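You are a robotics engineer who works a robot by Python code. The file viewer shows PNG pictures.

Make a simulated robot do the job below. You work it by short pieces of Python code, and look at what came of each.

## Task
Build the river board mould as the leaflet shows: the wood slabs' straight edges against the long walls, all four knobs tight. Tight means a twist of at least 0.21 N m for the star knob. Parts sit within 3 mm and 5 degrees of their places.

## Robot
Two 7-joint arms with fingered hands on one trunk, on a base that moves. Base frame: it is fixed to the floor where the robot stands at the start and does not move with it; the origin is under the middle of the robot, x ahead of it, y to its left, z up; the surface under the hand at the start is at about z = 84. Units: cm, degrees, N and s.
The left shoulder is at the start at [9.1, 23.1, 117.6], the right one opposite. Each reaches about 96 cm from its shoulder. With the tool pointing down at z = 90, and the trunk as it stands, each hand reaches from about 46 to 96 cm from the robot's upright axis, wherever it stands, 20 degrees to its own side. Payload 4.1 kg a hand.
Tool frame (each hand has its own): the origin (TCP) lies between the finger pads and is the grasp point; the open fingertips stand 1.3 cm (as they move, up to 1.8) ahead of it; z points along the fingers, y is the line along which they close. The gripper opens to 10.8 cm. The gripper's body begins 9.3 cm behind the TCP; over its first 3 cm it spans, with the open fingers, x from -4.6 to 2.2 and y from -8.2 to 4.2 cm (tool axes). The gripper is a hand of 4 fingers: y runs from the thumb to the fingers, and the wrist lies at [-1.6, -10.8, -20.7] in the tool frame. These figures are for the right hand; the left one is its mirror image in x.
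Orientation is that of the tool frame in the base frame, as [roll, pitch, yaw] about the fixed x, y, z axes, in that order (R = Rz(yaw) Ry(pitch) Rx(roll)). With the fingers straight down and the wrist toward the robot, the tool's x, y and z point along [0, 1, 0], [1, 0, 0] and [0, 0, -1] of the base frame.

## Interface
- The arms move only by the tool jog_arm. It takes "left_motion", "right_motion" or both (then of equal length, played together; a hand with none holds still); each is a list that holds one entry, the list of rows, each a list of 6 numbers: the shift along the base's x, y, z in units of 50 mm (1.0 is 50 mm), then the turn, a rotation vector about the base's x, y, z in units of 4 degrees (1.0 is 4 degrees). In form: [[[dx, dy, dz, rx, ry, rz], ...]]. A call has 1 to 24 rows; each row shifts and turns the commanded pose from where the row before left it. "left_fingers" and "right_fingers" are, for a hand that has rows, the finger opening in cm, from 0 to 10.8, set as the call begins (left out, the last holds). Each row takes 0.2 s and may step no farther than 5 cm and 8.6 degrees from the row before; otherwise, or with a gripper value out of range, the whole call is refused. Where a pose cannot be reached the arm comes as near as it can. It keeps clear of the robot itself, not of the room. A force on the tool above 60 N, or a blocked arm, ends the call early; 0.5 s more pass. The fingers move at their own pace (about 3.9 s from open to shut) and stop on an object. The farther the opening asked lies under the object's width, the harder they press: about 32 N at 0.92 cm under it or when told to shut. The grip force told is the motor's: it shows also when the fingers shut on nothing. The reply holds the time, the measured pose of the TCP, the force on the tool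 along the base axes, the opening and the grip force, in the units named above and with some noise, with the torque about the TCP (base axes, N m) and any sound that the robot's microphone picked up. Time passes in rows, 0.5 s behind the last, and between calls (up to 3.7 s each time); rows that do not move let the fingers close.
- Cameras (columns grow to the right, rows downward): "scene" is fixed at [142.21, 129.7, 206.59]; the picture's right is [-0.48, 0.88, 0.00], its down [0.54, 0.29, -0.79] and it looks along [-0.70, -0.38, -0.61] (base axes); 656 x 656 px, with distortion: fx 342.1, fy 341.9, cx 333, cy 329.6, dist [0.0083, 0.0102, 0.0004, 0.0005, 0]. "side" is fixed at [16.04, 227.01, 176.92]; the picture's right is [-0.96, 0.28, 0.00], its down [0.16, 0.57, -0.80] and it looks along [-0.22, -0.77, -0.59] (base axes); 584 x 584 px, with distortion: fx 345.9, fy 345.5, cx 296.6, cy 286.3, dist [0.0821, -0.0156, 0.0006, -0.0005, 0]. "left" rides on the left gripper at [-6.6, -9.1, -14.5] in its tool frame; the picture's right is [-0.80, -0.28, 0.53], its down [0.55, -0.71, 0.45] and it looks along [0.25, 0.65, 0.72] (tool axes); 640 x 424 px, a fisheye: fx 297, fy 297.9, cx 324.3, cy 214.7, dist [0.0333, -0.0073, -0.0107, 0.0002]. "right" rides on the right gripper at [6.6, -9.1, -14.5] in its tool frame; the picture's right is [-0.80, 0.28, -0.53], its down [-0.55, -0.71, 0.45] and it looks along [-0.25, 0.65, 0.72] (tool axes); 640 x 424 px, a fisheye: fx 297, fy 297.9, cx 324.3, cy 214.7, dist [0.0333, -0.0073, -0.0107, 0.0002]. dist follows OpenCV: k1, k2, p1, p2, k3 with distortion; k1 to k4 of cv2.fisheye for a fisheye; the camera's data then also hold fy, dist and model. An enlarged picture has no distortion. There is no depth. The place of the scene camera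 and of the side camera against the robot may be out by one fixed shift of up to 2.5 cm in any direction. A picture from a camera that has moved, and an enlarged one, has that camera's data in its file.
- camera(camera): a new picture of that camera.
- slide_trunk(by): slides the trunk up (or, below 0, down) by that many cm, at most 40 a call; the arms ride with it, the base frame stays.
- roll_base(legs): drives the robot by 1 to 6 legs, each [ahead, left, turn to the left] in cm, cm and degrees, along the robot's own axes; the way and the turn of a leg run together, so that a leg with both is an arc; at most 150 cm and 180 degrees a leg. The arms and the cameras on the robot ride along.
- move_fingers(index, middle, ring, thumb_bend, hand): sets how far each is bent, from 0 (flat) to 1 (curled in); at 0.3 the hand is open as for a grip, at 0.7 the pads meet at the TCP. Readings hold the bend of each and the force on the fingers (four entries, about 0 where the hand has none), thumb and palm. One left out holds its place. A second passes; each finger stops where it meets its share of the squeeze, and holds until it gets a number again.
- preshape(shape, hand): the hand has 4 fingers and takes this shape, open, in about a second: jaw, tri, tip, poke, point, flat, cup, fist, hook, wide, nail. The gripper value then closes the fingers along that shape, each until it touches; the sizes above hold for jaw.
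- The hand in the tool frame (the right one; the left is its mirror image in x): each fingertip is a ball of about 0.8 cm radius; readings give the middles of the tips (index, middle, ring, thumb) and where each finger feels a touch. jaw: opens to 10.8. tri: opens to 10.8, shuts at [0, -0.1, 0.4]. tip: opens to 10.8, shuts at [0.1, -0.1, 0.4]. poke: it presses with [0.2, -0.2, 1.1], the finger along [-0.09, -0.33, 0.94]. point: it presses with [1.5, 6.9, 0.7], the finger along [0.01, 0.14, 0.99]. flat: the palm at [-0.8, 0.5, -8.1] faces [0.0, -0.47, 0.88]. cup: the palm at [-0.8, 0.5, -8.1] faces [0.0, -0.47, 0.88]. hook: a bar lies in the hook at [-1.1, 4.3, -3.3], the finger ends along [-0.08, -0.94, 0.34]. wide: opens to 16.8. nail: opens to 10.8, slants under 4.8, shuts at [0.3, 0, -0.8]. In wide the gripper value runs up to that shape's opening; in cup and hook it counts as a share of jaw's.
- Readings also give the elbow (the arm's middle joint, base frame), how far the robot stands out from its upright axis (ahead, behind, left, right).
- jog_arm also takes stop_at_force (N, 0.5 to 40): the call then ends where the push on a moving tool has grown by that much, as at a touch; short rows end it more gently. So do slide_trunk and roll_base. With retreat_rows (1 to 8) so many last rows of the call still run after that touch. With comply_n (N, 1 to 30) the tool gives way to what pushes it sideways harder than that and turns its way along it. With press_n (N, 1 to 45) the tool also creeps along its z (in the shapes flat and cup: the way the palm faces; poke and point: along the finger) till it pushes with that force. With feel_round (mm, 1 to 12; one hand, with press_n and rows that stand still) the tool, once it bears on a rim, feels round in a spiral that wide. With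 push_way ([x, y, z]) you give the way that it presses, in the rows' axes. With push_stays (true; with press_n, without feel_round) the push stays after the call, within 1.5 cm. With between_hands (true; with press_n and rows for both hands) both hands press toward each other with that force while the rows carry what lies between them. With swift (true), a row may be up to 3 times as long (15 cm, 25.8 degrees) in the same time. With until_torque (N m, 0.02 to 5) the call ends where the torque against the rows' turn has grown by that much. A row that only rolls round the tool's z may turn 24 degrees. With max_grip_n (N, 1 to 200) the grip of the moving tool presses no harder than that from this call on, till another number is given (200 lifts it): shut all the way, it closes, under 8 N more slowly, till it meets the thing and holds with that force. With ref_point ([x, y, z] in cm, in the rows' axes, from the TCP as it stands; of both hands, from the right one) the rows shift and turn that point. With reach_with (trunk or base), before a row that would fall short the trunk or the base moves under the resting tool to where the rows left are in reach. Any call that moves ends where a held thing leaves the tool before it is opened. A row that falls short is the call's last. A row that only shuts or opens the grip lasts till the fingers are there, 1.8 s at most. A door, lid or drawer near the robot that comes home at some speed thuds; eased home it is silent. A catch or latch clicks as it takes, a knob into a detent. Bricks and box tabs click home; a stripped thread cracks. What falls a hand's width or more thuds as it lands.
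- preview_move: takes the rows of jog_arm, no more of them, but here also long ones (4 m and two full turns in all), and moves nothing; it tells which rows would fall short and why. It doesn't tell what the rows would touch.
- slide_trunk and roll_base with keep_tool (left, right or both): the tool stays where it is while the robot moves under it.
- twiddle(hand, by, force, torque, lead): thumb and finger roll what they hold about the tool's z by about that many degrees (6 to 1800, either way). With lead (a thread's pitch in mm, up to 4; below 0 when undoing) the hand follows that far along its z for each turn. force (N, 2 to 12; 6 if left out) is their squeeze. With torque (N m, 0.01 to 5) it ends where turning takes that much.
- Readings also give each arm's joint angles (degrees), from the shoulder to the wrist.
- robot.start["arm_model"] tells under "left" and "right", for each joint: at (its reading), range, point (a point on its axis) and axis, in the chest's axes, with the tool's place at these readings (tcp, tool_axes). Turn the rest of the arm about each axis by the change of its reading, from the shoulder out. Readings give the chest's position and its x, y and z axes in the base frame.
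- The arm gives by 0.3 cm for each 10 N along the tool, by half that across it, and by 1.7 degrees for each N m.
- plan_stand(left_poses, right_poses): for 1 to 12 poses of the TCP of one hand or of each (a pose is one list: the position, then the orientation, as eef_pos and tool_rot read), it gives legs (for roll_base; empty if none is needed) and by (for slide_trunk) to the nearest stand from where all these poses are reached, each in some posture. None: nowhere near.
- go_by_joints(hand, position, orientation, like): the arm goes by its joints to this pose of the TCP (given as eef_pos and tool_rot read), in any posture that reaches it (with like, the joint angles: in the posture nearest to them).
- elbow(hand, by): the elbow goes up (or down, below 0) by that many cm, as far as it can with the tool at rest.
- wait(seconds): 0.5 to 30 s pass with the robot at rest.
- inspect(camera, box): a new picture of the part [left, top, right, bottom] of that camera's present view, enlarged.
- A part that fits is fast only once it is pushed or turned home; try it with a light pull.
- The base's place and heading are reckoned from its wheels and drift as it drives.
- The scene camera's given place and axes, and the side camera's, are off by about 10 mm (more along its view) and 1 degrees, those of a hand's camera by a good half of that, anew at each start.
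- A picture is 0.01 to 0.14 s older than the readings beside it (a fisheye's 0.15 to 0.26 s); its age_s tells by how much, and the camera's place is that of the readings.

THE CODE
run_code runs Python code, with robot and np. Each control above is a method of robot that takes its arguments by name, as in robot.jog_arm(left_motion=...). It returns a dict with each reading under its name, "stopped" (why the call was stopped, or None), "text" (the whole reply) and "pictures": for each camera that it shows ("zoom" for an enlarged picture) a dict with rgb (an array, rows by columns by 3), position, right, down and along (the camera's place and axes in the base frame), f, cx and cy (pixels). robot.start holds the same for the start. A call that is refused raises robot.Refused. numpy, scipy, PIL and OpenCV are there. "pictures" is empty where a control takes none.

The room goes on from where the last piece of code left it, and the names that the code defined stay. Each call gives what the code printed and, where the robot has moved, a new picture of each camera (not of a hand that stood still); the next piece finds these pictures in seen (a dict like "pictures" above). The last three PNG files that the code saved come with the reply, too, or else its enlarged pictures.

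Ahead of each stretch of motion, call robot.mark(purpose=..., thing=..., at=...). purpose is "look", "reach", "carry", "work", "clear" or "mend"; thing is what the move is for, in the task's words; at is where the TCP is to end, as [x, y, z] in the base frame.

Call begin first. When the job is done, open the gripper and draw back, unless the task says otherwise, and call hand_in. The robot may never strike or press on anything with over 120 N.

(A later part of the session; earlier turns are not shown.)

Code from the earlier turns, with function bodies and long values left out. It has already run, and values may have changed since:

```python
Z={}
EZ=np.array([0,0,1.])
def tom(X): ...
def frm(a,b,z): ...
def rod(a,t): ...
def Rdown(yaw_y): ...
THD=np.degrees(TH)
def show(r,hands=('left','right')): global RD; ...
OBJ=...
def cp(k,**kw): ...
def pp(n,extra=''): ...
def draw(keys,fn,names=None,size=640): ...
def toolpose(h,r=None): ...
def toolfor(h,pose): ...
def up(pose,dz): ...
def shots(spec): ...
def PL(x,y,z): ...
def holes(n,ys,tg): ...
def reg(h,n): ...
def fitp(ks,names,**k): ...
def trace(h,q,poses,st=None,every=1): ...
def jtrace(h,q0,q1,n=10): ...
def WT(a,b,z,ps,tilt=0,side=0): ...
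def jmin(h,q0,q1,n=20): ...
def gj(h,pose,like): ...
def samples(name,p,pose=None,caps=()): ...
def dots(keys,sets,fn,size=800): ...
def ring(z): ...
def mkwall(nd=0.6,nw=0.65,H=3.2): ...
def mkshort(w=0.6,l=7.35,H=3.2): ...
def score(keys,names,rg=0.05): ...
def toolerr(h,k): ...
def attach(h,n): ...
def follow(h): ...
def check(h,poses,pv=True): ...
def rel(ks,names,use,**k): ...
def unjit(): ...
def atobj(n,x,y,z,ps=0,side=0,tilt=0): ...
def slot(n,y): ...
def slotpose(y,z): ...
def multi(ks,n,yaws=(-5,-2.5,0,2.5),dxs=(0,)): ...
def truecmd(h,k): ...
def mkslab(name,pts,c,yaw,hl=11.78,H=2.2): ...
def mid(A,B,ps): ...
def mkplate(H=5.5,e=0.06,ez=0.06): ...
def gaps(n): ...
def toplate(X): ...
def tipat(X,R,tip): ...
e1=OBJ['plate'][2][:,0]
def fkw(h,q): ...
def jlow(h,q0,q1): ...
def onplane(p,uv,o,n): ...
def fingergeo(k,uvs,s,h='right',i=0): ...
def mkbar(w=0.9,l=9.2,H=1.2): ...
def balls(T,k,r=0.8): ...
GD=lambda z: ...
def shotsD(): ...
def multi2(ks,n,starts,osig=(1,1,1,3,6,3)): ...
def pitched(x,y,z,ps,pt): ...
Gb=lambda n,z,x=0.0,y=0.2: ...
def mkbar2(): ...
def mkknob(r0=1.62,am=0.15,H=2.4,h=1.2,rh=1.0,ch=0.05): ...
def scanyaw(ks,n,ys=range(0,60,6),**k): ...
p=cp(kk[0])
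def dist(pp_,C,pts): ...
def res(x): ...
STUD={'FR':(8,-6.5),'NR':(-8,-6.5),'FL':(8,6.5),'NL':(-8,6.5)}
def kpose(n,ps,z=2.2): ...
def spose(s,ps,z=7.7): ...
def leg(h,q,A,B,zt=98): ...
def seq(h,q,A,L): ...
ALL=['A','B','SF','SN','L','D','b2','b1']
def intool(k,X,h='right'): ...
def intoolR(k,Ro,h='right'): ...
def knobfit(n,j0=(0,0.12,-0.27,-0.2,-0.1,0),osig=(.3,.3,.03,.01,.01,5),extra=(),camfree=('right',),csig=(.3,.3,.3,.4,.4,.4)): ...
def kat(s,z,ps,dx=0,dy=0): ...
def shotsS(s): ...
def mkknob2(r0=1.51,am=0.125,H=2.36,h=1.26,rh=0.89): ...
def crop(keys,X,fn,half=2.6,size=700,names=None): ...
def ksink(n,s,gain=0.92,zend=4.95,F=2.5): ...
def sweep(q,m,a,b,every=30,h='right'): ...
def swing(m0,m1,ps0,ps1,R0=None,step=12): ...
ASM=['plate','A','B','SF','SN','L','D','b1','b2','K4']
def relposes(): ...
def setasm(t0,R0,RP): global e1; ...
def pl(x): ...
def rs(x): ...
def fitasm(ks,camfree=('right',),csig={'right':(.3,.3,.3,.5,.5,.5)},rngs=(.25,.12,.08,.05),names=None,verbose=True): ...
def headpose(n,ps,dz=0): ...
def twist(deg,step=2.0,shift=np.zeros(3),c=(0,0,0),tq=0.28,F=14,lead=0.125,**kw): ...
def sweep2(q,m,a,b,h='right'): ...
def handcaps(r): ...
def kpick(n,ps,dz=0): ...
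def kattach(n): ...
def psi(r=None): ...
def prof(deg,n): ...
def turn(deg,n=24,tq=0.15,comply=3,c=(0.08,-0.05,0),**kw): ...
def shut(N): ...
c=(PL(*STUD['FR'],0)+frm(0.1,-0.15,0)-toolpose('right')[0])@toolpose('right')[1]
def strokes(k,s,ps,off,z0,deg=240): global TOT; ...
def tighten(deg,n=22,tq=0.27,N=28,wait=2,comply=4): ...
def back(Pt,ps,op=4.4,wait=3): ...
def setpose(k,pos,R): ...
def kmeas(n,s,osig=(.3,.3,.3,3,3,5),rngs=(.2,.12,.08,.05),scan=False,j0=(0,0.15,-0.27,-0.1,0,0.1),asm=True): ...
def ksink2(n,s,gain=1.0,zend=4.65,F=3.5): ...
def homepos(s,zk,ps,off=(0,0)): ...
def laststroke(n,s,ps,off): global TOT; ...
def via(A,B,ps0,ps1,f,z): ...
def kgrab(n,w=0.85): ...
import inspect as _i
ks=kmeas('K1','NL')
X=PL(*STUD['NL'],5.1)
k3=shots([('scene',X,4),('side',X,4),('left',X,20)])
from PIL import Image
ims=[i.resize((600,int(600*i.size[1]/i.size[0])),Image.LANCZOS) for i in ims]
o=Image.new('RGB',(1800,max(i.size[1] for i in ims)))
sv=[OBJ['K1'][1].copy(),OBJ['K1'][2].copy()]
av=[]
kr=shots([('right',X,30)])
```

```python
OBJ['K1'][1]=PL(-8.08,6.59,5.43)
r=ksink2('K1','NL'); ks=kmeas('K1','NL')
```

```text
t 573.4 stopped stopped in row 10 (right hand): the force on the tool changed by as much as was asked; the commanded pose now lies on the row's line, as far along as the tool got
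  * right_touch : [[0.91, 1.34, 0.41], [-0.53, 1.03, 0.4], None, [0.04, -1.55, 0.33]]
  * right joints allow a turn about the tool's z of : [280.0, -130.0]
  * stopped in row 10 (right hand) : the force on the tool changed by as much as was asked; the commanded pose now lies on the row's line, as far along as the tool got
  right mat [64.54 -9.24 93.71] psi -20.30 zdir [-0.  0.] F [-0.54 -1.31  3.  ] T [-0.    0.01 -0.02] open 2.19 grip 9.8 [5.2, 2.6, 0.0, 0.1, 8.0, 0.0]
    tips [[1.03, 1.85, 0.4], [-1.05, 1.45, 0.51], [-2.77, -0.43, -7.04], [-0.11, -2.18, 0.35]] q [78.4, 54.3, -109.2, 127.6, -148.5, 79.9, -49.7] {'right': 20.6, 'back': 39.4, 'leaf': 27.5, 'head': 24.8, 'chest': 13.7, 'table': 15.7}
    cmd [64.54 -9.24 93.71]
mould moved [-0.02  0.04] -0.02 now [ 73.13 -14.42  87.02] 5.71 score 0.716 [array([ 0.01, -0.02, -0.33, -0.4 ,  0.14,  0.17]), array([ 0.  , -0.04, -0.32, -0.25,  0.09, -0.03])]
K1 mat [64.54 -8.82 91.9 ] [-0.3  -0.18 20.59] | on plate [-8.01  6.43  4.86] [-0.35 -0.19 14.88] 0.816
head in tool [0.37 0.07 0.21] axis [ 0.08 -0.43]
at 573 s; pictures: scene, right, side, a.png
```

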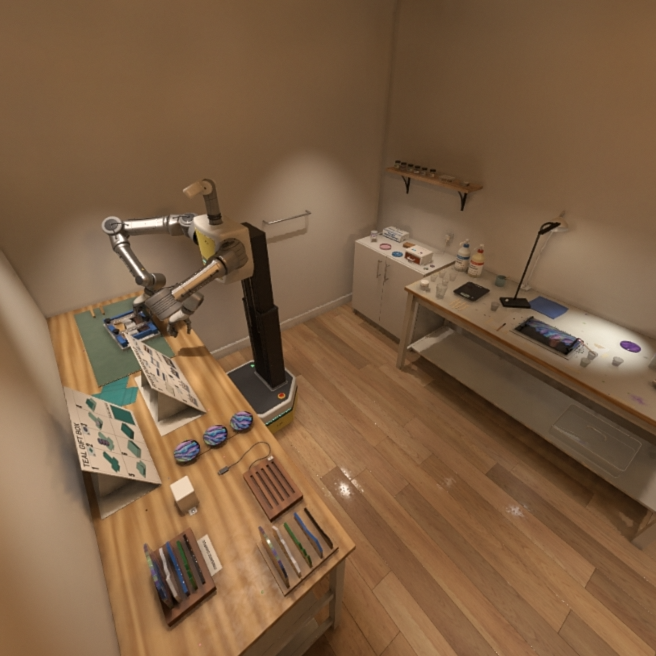

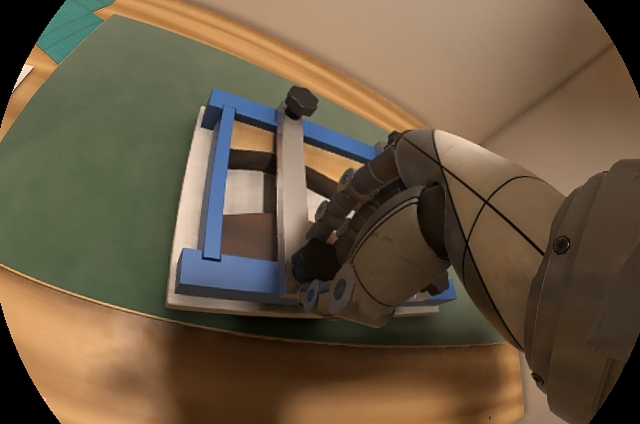

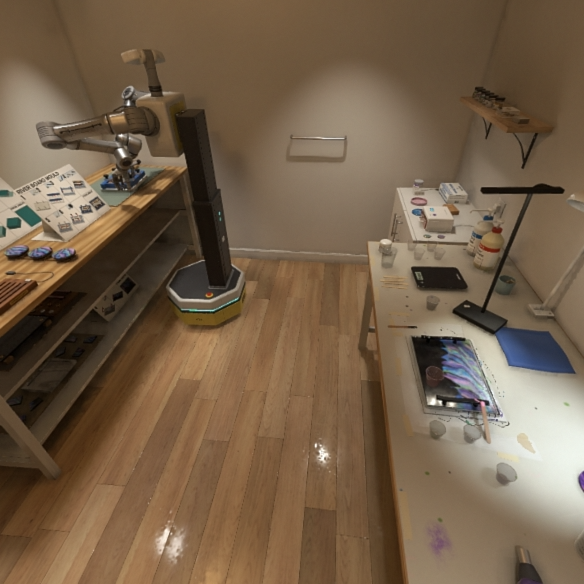

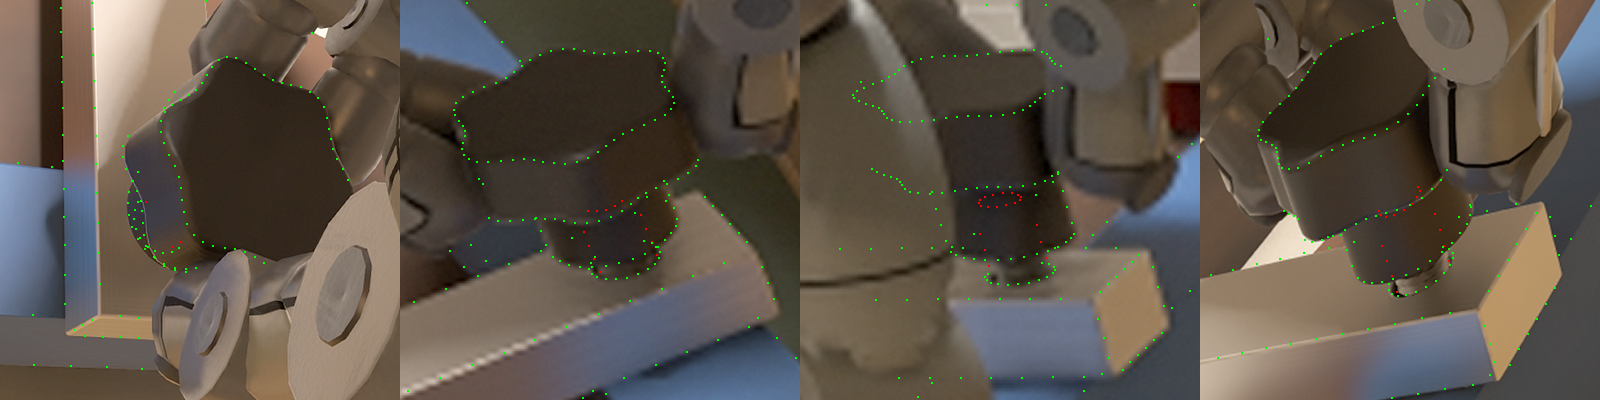

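```python
print('off now',tom(np.array(RD['right_eef_pos']))-tom(homepos('NL',4.88,-20.3)),'old off',off)
p,R=toolpose('right'); c=(PL(*STUD['NL'],0)+frm(*off,0)-p)@Rdown(-20.3+THD); print('stud in tool with old off',c)
rw=[[0,0,0,0,0,-d/4] for d in prof(276,24)]
print(robot.preview_move(right_motion=[rw])['text'])
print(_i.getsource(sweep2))
```

```text
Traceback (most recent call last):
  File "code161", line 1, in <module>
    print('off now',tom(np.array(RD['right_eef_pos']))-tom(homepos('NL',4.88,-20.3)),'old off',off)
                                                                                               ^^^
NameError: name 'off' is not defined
at 573 s; pictures: none, as the robot has not moved
```

```python
off=(0.08,-0.25)
print('off now',tom(np.array(RD['right_eef_pos']))-tom(homepos('NL',4.88,-20.3)),'old off',off)
p,R=toolpose('right'); c=(PL(*STUD['NL'],0)+frm(*off,0)-p)@Rdown(-20.3+THD); print('stud in tool with old off',c)
rw=[[0,0,0,0,0,-d/4] for d in prof(276,24)]
print(robot.preview_move(right_motion=[rw])['text'])
print(frm(0,0,0))
```

```text
off now [ 0.01 -0.39 -0.32] old off (0.08, -0.25)
stud in tool with old off [ 0.24 -0.04  6.69]
every row is in reach
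right fingertips at the last pose, as now bent (base frame): [[56.7, -31.5, 93.3], [57.8, -33.2, 93.3], [57.4, -35.8, 100.8], [54.4, -35.0, 93.4]]
[0. 0. 0.]
at 573 s; pictures: scene, side
```

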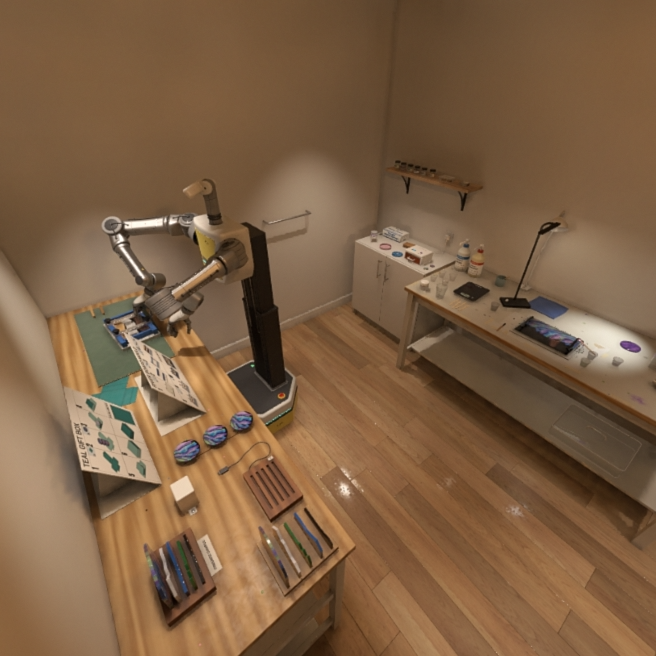

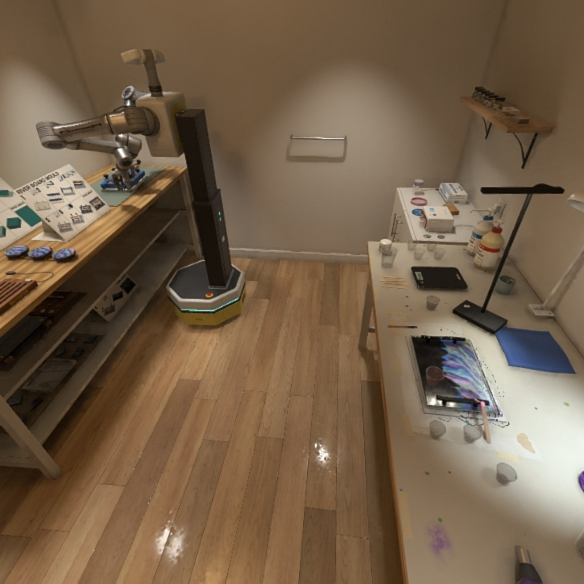

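```python
robot.mark(purpose='work',thing='fourth star knob',at=homepos('NL',4.35,-20.3,off).round(2).tolist())
r,TOT=turn(276,c=(0.17,-0.04,0))
OBJ['K1'][1]=PL(*STUD['NL'],4.79); ks=kmeas('K1','NL',scan=True)
```

```text
t 578.7 stopped None
  * right_touch : [[0.75, 1.2, 0.42], [-0.54, 0.96, 0.41], None, [-0.01, -1.71, 0.33]]
  * right joints allow a turn about the tool's z of : [10.0, -360.0]
  right mat [64.93 -8.92 93.68] psi 63.80 zdir [-0.09 -0.18] F [ 2.44 -2.99  0.2 ] T [-0.01 -0.02  0.07] open 2.22 grip 9.7 [5.0, 2.8, 0.0, 0.0, 8.9, 0.1]
    tips [[1.01, 1.69, 0.44], [-1.0, 1.42, 0.43], [-2.77, -0.43, -7.04], [-0.09, -2.27, 0.32]] q [31.4, 69.3, -56.5, 108.6, -97.9, 37.6, 153.8] {'right': 7.9, 'back': 38.1, 'leaf': 27.8, 'head': 33.0, 'chest': 21.1, 'table': 15.6}
turned 275.90000000000003
mould moved [-0.05 -0.  ] -0.4 now [ 73.08 -14.42  87.02] 5.3 score 0.961 [array([-0.12,  0.01, -0.56, -0.08, -0.02,  0.07]), array([ 0.04, -0.08, -0.25, -0.28,  0.09,  0.43])]
K1 mat [64.47 -8.8  91.8 ] [-0.7   1.27 46.32] | on plate [-8.13  6.38  4.75] [-0.75  1.29 41.01] [1.318, 1.043, 1.014, 1.019, 1.028, 1.198]
K1 mat [64.47 -8.81 91.79] [-0.86  1.1  46.4 ] | on plate [-8.13  6.38  4.73] [-0.91  1.12 41.09] 0.819
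head in tool [0.28 0.17 0.31] axis [0.39 0.73]
at 579 s; pictures: scene, right, side, a.png
```

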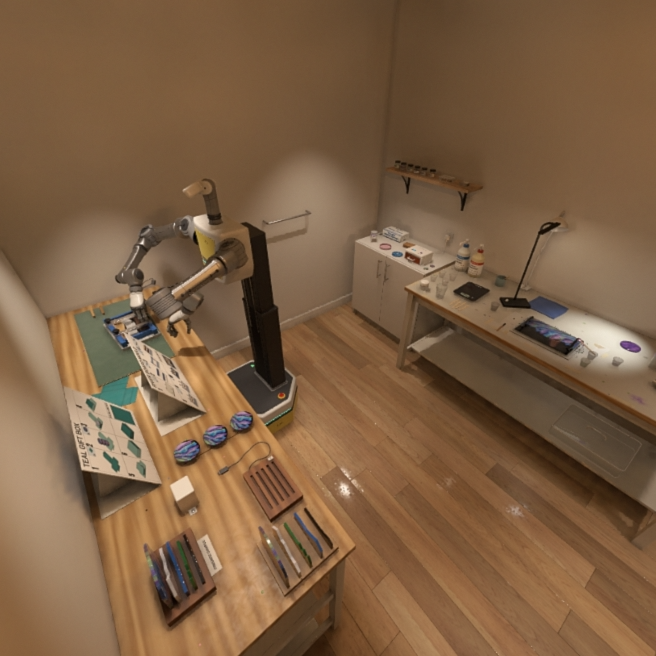

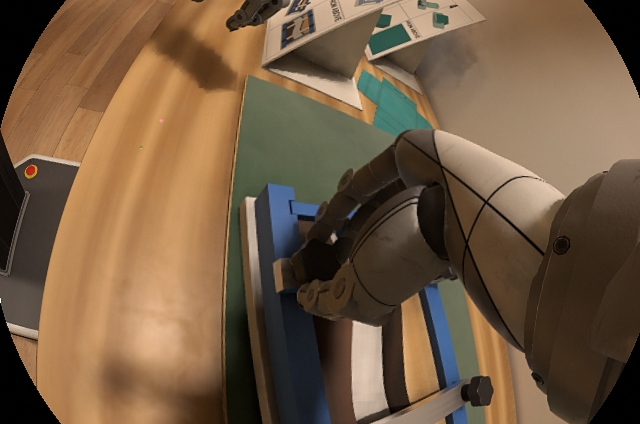

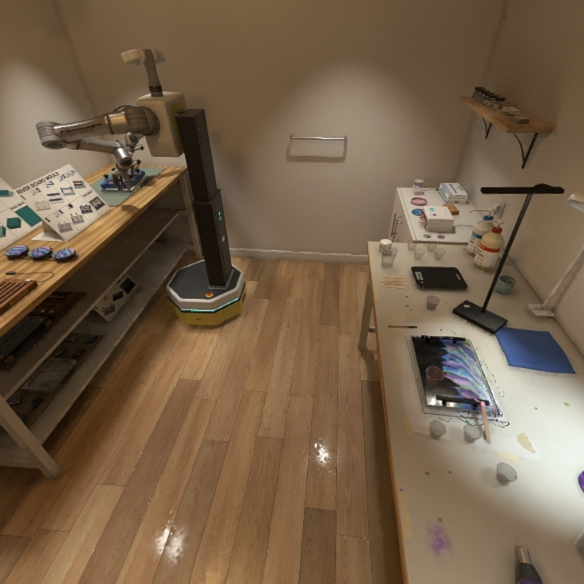

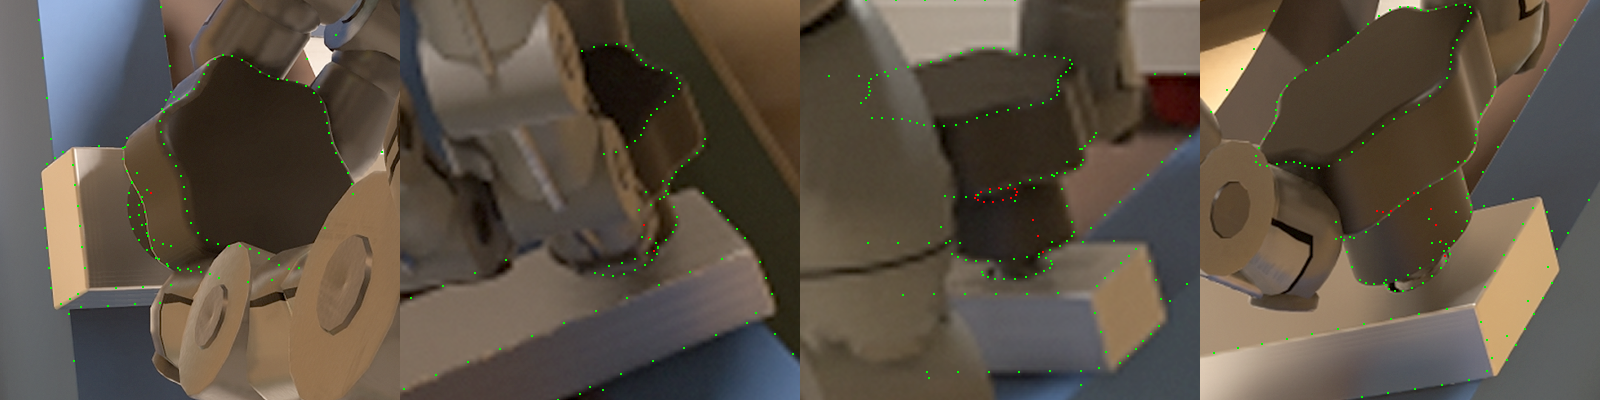

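```python
fitasm([ks[4],ks[-1],ks[5]],rngs=(.3,.2,.12,.06),camfree=('left',),csig={'left':(.05,.05,.05,.1,.1,.1)})
print(tom(PL(*STUD['NL'],0)))
draw(ks[-1],'a.png')
```

```text
mould moved [0.3  0.09] -0.14 now [ 73.37 -14.33  87.02] 5.13 score 1.177 [array([ 0.02, -0.08, -0.29, -0.34,  0.14,  0.71])]
[64.61 -8.65 87.02]
Traceback (most recent call last):
  File "code164", line 3, in <module>
    draw(ks[-1],'a.png')
    ~~~~^^^^^^^^^^^^^^^^
  File "code23", line 132, in draw
    p=cp(k); im=Image.fromarray(np.array(p['rgb'])); s=size/im.width; im=im.resize((size,int(im.height*s)),Image.LANCZOS); im=im.point(lambda v:255*(v/255)**0.75); d=ImageDraw.Draw(im); caps=handcaps(PIC[k][1])
  File "code23", line 88, in cp
    def cp(k,**kw): return corr(Z[k],PIC[k][0],pre=k in PRE,**kw)
                                ~^^^
KeyError: 'l'
at 579 s; pictures: none, as the robot has not moved
```

```python
RP=relposes(); R0=OBJ['plate'][2]; y0=np.degrees(np.arctan2(R0[1,0],R0[0,0]))-THD
setasm(frm(73.13,-14.42,OBJ['plate'][1][2]),rod(EZ,np.radians(5.71-y0))@R0,RP)
kk=shots([('side',PL(0,0,3),22)])
draw([ks[3],ks[4],ks[-1],kk[0]],'a.png',size=800)
print(tom(np.array(RD['left_eef_pos'])),RD['left_tool_rot'])
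```

```text
[53.9  16.79 94.46] [179.9, 0.4, 39.2]
at 579 s; pictures: a.png
```

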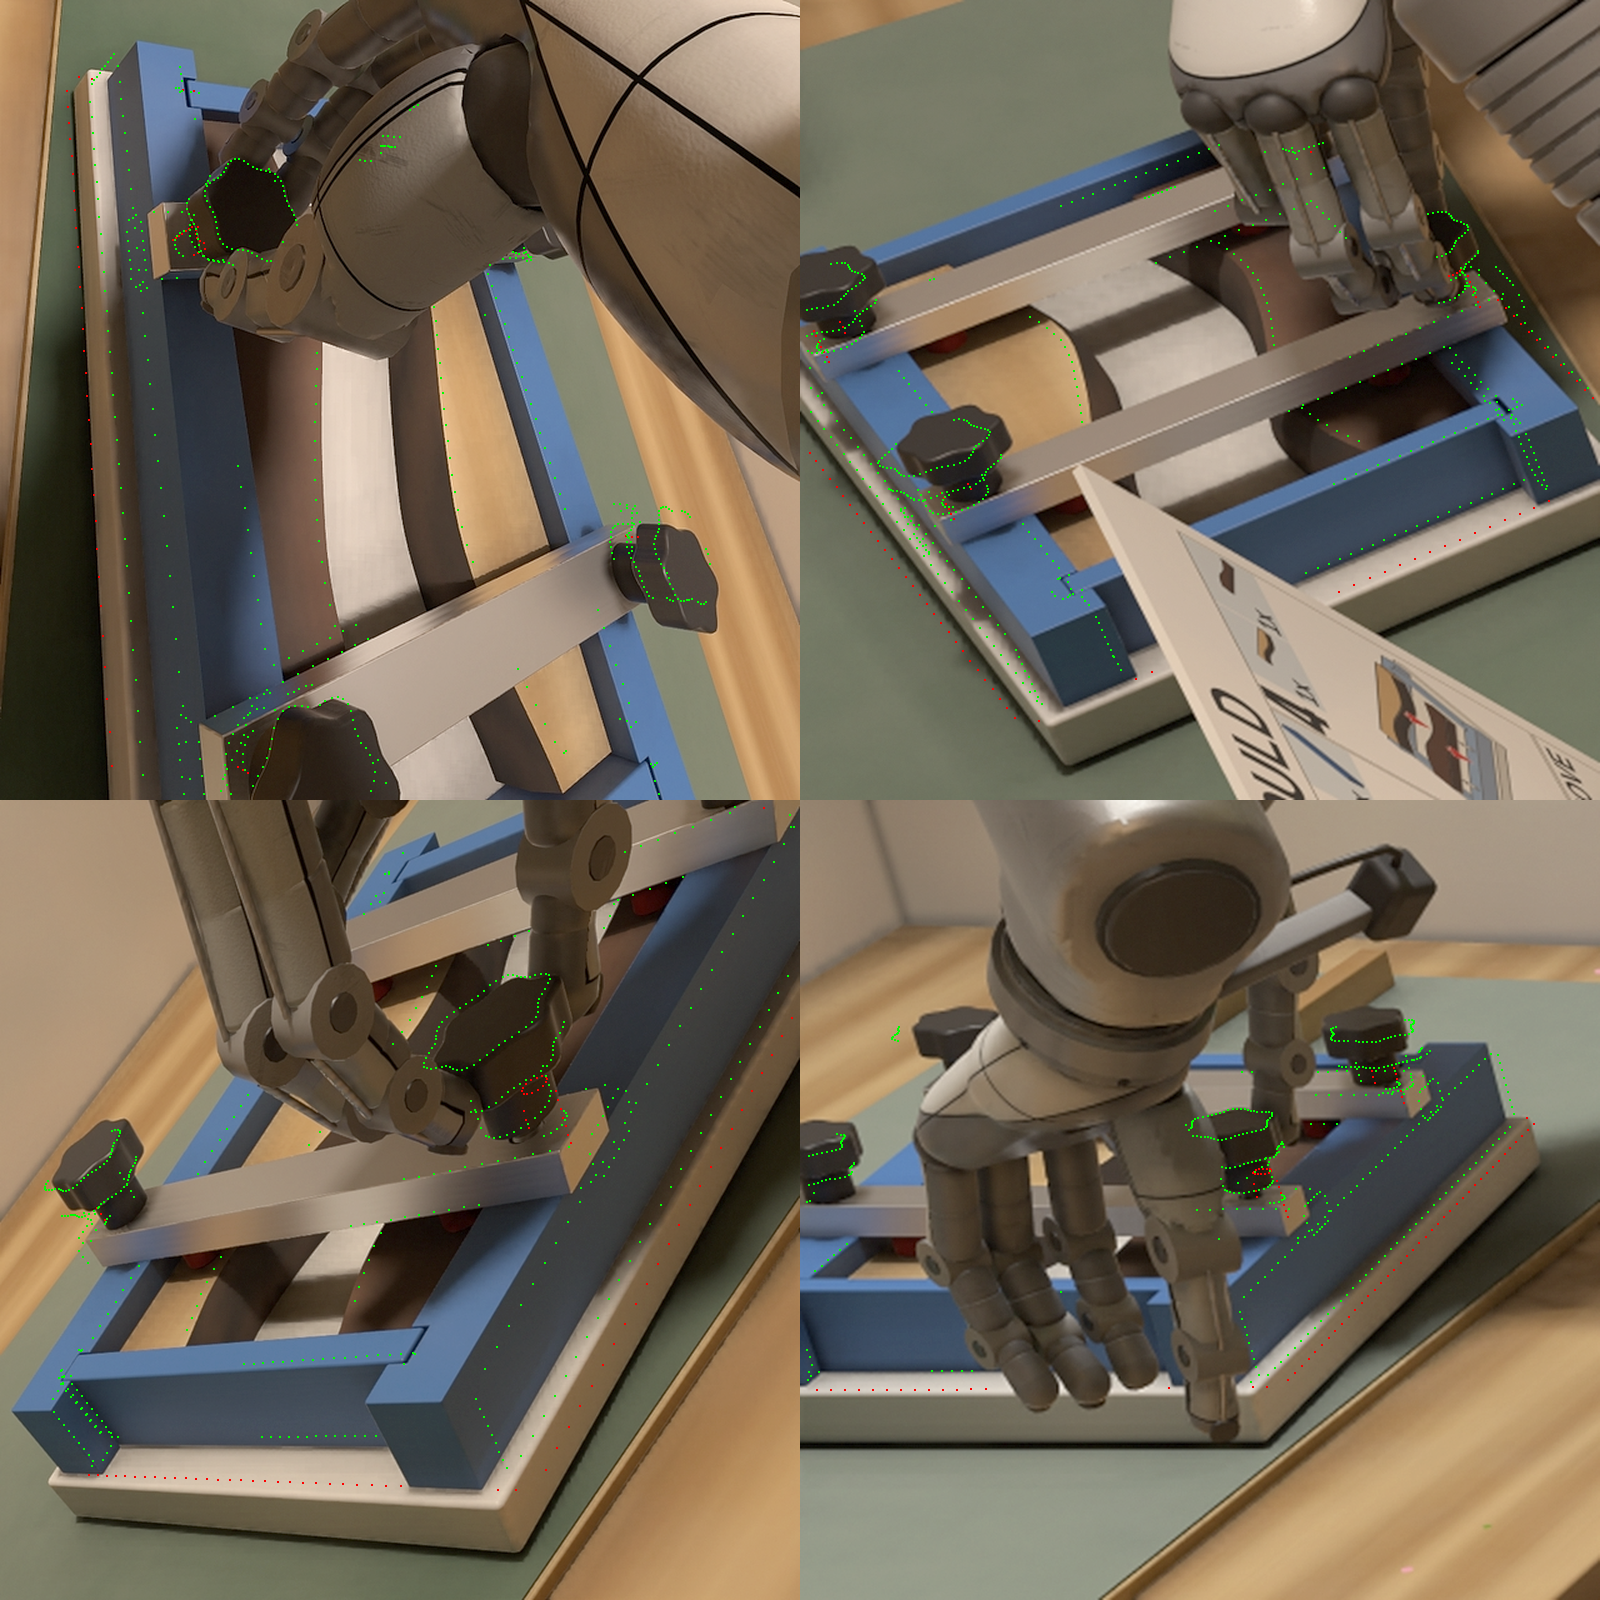

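```python
np.set_printoptions(precision=3,suppress=True)
for n in OBJ: print(n,np.linalg.svd(OBJ[n][2])[1],tom(OBJ[n][1]))
```

```text
plate [1.078 0.967 0.944] [ 73.13  -14.42   87.016]
L [1.078 0.967 0.944] [ 80.51  -13.666  86.969]
D [1.078 0.967 0.944] [ 65.793 -15.061  86.98 ]
A [1.078 0.967 0.944] [ 64.504 -15.265  86.974]
B [1.078 0.967 0.944] [ 81.759 -13.547  86.969]
SF [1.078 0.967 0.944] [ 74.446 -26.508  86.952]
SN [1.078 0.967 0.944] [71.954 -2.382 87.003]
b1 [1.078 0.967 0.944] [ 73.843 -20.612  89.999]
b2 [1.078 0.967 0.944] [72.479 -8.183 89.998]
K3 [1.078 0.967 0.944] [ 82.354 -19.899  91.21 ]
K1 [1. 1. 1.] [64.465 -8.806 91.787]
K2 [1.078 0.967 0.945] [81.104 -7.392 91.122]
K4 [1.078 0.967 0.944] [ 65.208 -21.533  91.112]
at 579 s; pictures: none, as the robot has not moved
```

```python
np.set_printoptions(precision=2,suppress=True)
def orth(R):
    U,_,V=np.linalg.svd(R); return U@V
def setasm(t0,R0,RP):
    global e1
    R0=orth(R0)
    for n,(t,R) in RP.items(): OBJ[n][1]=t0+R0@t; OBJ[n][2]=orth(R0@R)
    e1=R0[:,0].copy()
_,t0,R0=OBJ['plate']; Ri=np.linalg.inv(R0)
RP={n:(Ri@(OBJ[n][1]-t0),orth(Ri@OBJ[n][2])) for n in ASM}
setasm(t0.copy(),R0,RP)
for n in ASM: pp(n)
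OBJ['K1'][1]=PL(*STUD['NL'],4.79); ks=kmeas('K1','NL',scan=True)
draw([ks[3],ks[4],ks[-1],kk[0]],'b.png',size=700)
```

```text
plate mat [ 73.13 -14.42  87.02] [0.05 0.02 5.81] | on plate [0. 0. 0.] [0. 0. 0.] 
A mat [ 65.13 -15.25  86.97] [0.11 0.05 5.65] | on plate [-8.04 -0.01 -0.05] [ 0.06  0.03 -0.17] 
B mat [ 81.13 -13.57  86.97] [  -0.07    0.01 -174.18] | on plate [ 8.04  0.04 -0.05] [  -0.02    0.03 -179.99] 
SF mat [ 74.42 -26.93  86.95] [-0.03  1.58 96.25] | on plate [  0.02 -12.57  -0.06] [-0.05  1.63 90.44] 
SN mat [71.97 -1.97 87.  ] [-0.03 -0.45 96.06] | on plate [ 0.11 12.51 -0.02] [-0.05 -0.4  90.25] 
L mat [ 79.97 -13.68  86.97] [  -0.05   -0.01 -174.22] | on plate [ 6.88  0.04 -0.05] [ -0.01   0.   179.97] 
D mat [ 66.33 -15.04  86.98] [0.05 0.02 5.74] | on plate [-6.83  0.07 -0.04] [ 0.    0.   -0.07] 
b1 mat [ 73.83 -20.83  90.17] [ -0.1    0.71 -84.16] | on plate [ 0.04 -6.44  3.16] [ -0.08   0.66 -89.97] 
b2 mat [72.49 -7.97 90.17] [ -0.16   0.17 -84.19] | on plate [0.02 6.49 3.15] [ -0.15   0.12 -90.  ] 
K4 mat [ 65.82 -21.73  91.35] [ 0.84 -0.18 53.03] | on plate [-8.01 -6.53  4.34] [ 0.8  -0.15 47.22] 
K3 mat [ 81.72 -20.14  91.46] [ -0.46   0.26 104.73] | on plate [ 7.96 -6.55  4.45] [-0.46  0.31 98.92] 
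K2 mat [80.49 -7.2  91.36] [ -0.93  -0.31 112.31] | on plate [8.05 6.44 4.34] [ -0.93  -0.26 106.5 ] 
mould moved [0.03 0.01] -0.15 now [ 73.16 -14.41  87.02] 5.67 score 0.798 [array([ 0.4 , -0.14, -0.58, -0.38, -0.88,  0.28]), array([-0.05, -0.08, -0.22, -0.32,  0.18,  0.16])]
K1 mat [64.59 -8.8  91.83] [-0.72  1.29 47.05] | on plate [-7.98  6.43  4.81] [-0.77  1.31 41.38] [1.043, 1.028, 1.053, 1.273, 1.14, 1.028]
K1 mat [64.59 -8.81 91.82] [-0.9   0.88 47.06] | on plate [-7.98  6.42  4.8 ] [-0.95  0.9  41.39] 0.81
head in tool [0.29 0.14 0.27] axis [0.75 0.45]
at 579 s; pictures: a.png, b.png
```

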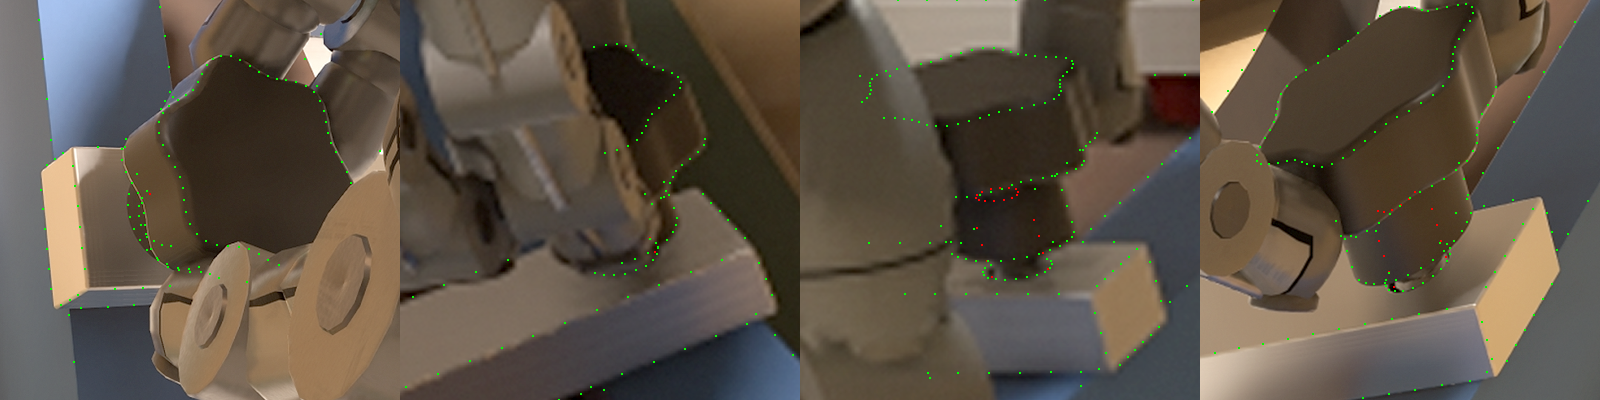

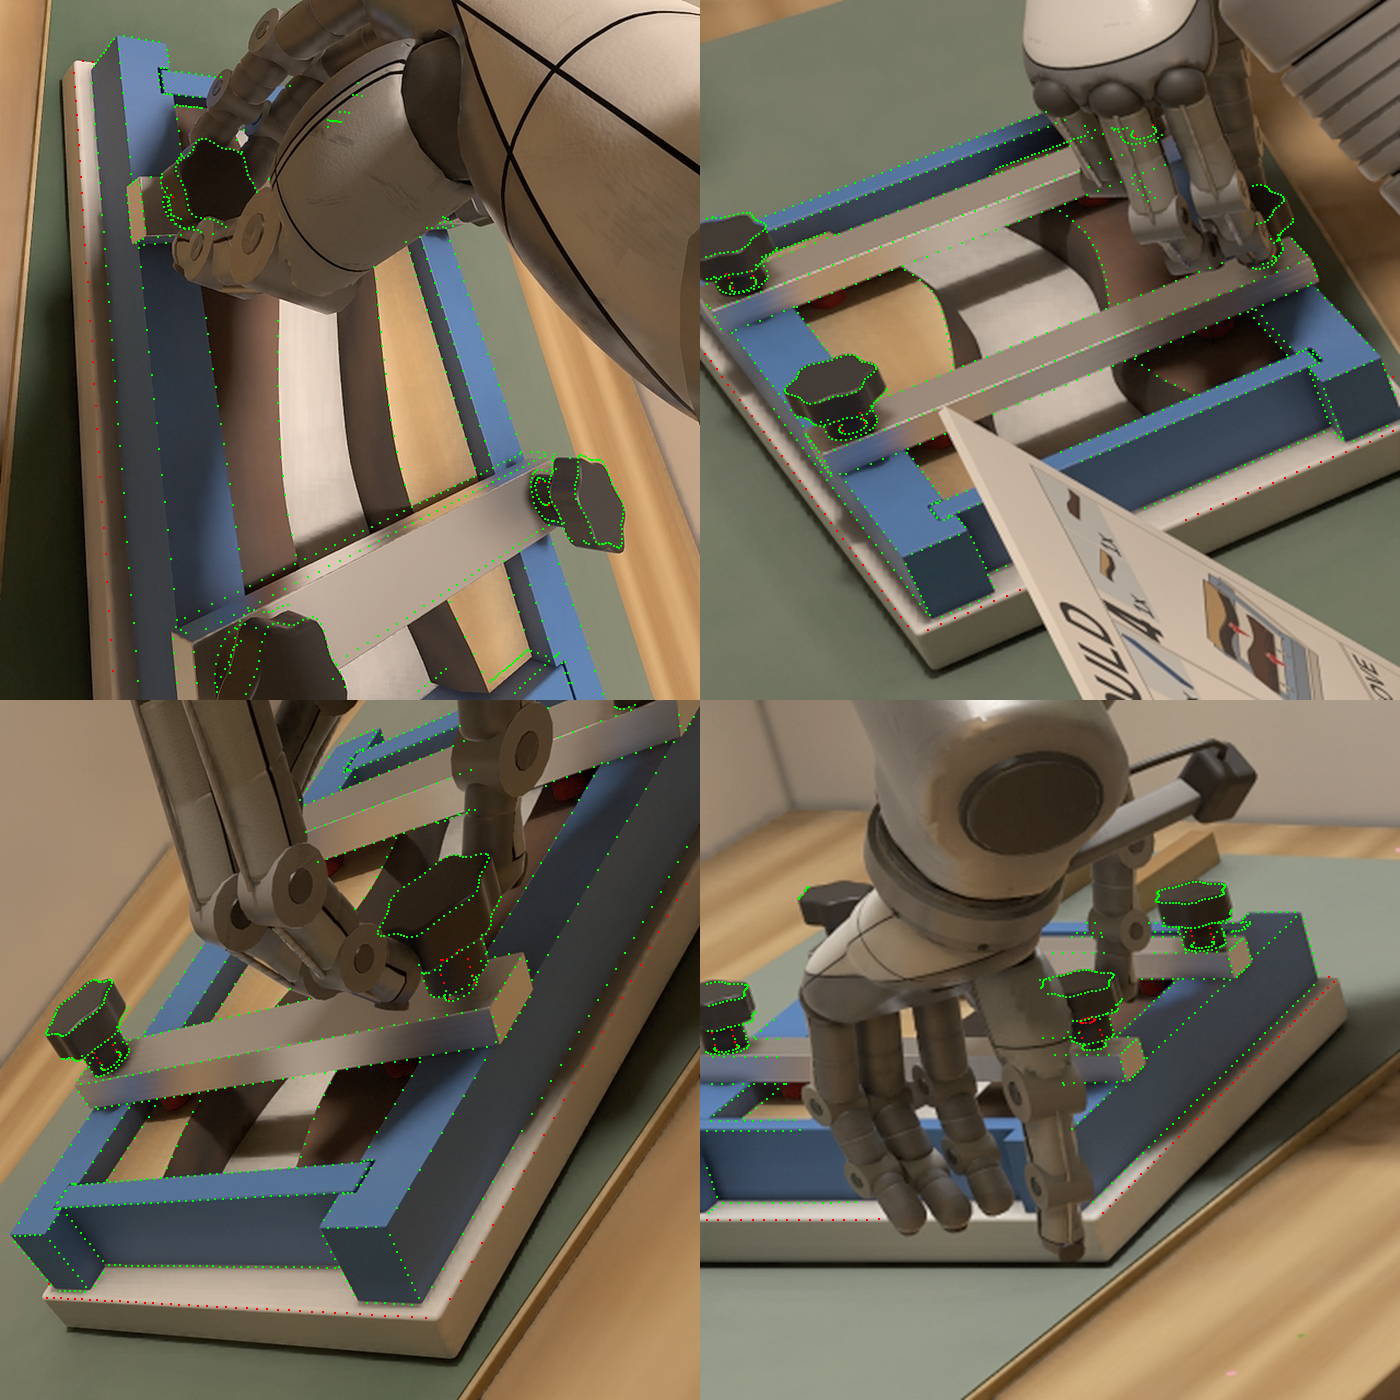

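```python
off=(0.05,-0.28)
ok=strokes(2,'NL',-20.3,off,4.88,276); print(ok,TOT)
OBJ['K1'][1]=PL(*STUD['NL'],4.89-TOT/360*0.125); ks=kmeas('K1','NL',scan=True)
```

```text
t 585.0 stopped None
  * right joints allow a turn about the tool's z of : [270.0, -130.0]
  right mat [64.51 -8.97 93.94] psi -20.50 zdir [-0.08  0.35] F [ 0.35  0.47 -0.4 ] T [-0.03  0.02  0.  ] open 4.41 grip 0.0 [0.1, 0.0, 0.0, 0.1, 0.1, 0.0]
    tips [[0.98, 2.93, 0.35], [-0.91, 3.01, 0.36], [-2.76, -0.68, -6.01], [-0.36, -2.98, 0.25]] q [83.8, 50.8, -115.5, 127.5, -147.3, 78.0, -43.5] {'right': 23.3, 'back': 39.3, 'leaf': 27.1, 'head': 23.3, 'chest': 13.5, 'table': 15.7}
stud in tool [-0.    0.1   6.92]
t 586.7 stopped None
  * right_touch : [[0.64, 1.47, 0.49], [-0.74, 1.4, 0.38], None, [-0.16, -1.53, 0.32]]
  * right joints allow a turn about the tool's z of : [270.0, -130.0]
  right mat [64.54 -8.96 93.97] psi -20.50 zdir [-0.08  0.35] F [1.11 0.46 1.  ] T [-0.01 -0.06  0.01] open 2.46 grip 7.4 [4.0, 2.7, 0.1, 0.1, 6.0, 0.0]
    tips [[1.02, 1.89, 0.51], [-0.94, 2.01, 0.44], [-2.65, -0.75, -6.36], [-0.13, -2.21, 0.32]] q [83.8, 50.9, -115.5, 127.5, -147.2, 77.9, -43.5] {'right': 23.3, 'back': 39.4, 'leaf': 27.1, 'head': 23.3, 'chest': 13.5, 'table': 15.8}
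t 592.0 stopped None
  * right_touch : [[0.8, 1.47, 0.51], [-0.72, 1.41, 0.41], None, [-0.11, -1.55, 0.29]]
  * right joints allow a turn about the tool's z of : [10.0, -360.0]
  right mat [64.65 -9.03 93.78] psi 63.20 zdir [-1.03  0.41] F [-2.17  1.04 -0.9 ] T [0.01 0.   0.05] open 2.44 grip 10.2 [6.2, 4.0, 0.0, 0.0, 9.1, 0.0]
    tips [[1.02, 1.89, 0.51], [-0.89, 1.98, 0.37], [-2.74, -0.56, -7.05], [-0.13, -2.21, 0.32]] q [42.8, 73.3, -72.9, 109.1, -93.0, 28.3, 155.3] {'right': 8.0, 'back': 38.1, 'leaf': 28.0, 'head': 31.8, 'chest': 21.0, 'table': 15.8}
turned 276.2991274508309
t 598.2 stopped None
  * right joints allow a turn about the tool's z of : [270.0, -130.0]
  right mat [64.66 -9.04 93.92] psi -20.10 zdir [-0.5   0.08] F [-0.64  0.49  0.8 ] T [-0.04 -0.02  0.04] open 4.44 grip 0.0 [0.0, 0.0, 0.0, 0.1, 0.0, 0.1]
    tips [[0.87, 2.98, 0.37], [-0.93, 2.91, 0.41], [-2.72, -0.69, -6.0], [-0.28, -3.1, 0.22]] q [84.4, 50.8, -116.1, 126.9, -146.8, 76.9, -44.2] {'right': 23.4, 'back': 39.1, 'leaf': 27.1, 'head': 23.2, 'chest': 13.9, 'table': 16.0}
stud in tool [ 0.01 -0.06  6.9 ]
t 600.1 stopped None
  * right_touch : [[0.81, 1.31, 0.49], [-0.67, 1.25, 0.39], None, [-0.11, -1.68, 0.29]]
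  * right joints allow a turn about the tool's z of : [270.0, -130.0]
  right mat [64.63 -9.08 93.97] psi -20.30 zdir [-0.38  0.14] F [ 1.27 -1.74  0.9 ] T [ 0.02 -0.05 -0.03] open 2.41 grip 6.9 [4.8, 2.4, 0.1, 0.0, 5.5, 0.1]
    tips [[1.0, 1.79, 0.55], [-0.93, 1.94, 0.45], [-2.63, -0.7, -6.61], [-0.09, -2.31, 0.28]] q [84.3, 50.8, -116.0, 127.1, -146.9, 77.2, -44.0] {'right': 23.4, 'back': 39.2, 'leaf': 27.2, 'head': 23.2, 'chest': 13.8, 'table': 16.0}
t 605.4 stopped None
  * right_touch : [[0.88, 1.27, 0.56], [-0.6, 1.41, 0.36], None, [0.03, -1.52, 0.23]]
  * right joints allow a turn about the tool's z of : [10.0, -360.0]
  right mat [64.63 -8.79 93.94] psi 64.10 zdir [-0.99  0.26] F [ 1.34  1.97 -0.5 ] T [ 0.04 -0.03  0.03] open 2.4 grip 9.9 [6.5, 3.8, 0.0, 0.0, 7.2, 0.0]
    tips [[1.0, 1.79, 0.55], [-0.89, 1.75, 0.46], [-2.77, -0.52, -7.11], [-0.18, -2.2, 0.24]] q [44.5, 73.3, -75.1, 108.8, -91.9, 27.5, 154.1] {'right': 8.2, 'back': 38.0, 'leaf': 27.8, 'head': 31.6, 'chest': 21.2, 'table': 15.9}
turned 275.59650950453994
True 827.7956369553708
mould moved [0.02 0.01] 0.06 now [ 73.18 -14.39  87.02] 5.72 score 0.797 [array([ 0.34, -0.09, -0.57, -0.21, -0.51,  0.28]), array([-0.01, -0.04, -0.23, -0.28,  0.12,  0.14])]
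K1 mat [64.59 -8.79 91.66] [-0.01  1.68 39.99] | on plate [-7.99  6.44  4.64] [-0.06  1.7  34.27] [1.01, 1.031, 1.224, 1.094, 1.031, 1.014]
K1 mat [64.58 -8.8  91.65] [-0.48  1.12 40.78] | on plate [-7.99  6.42  4.62] [-0.53  1.13 35.06] 0.854
head in tool [-0.02  0.12  0.74] axis [0.94 0.78]
at 605 s; pictures: scene, side, a.png
```

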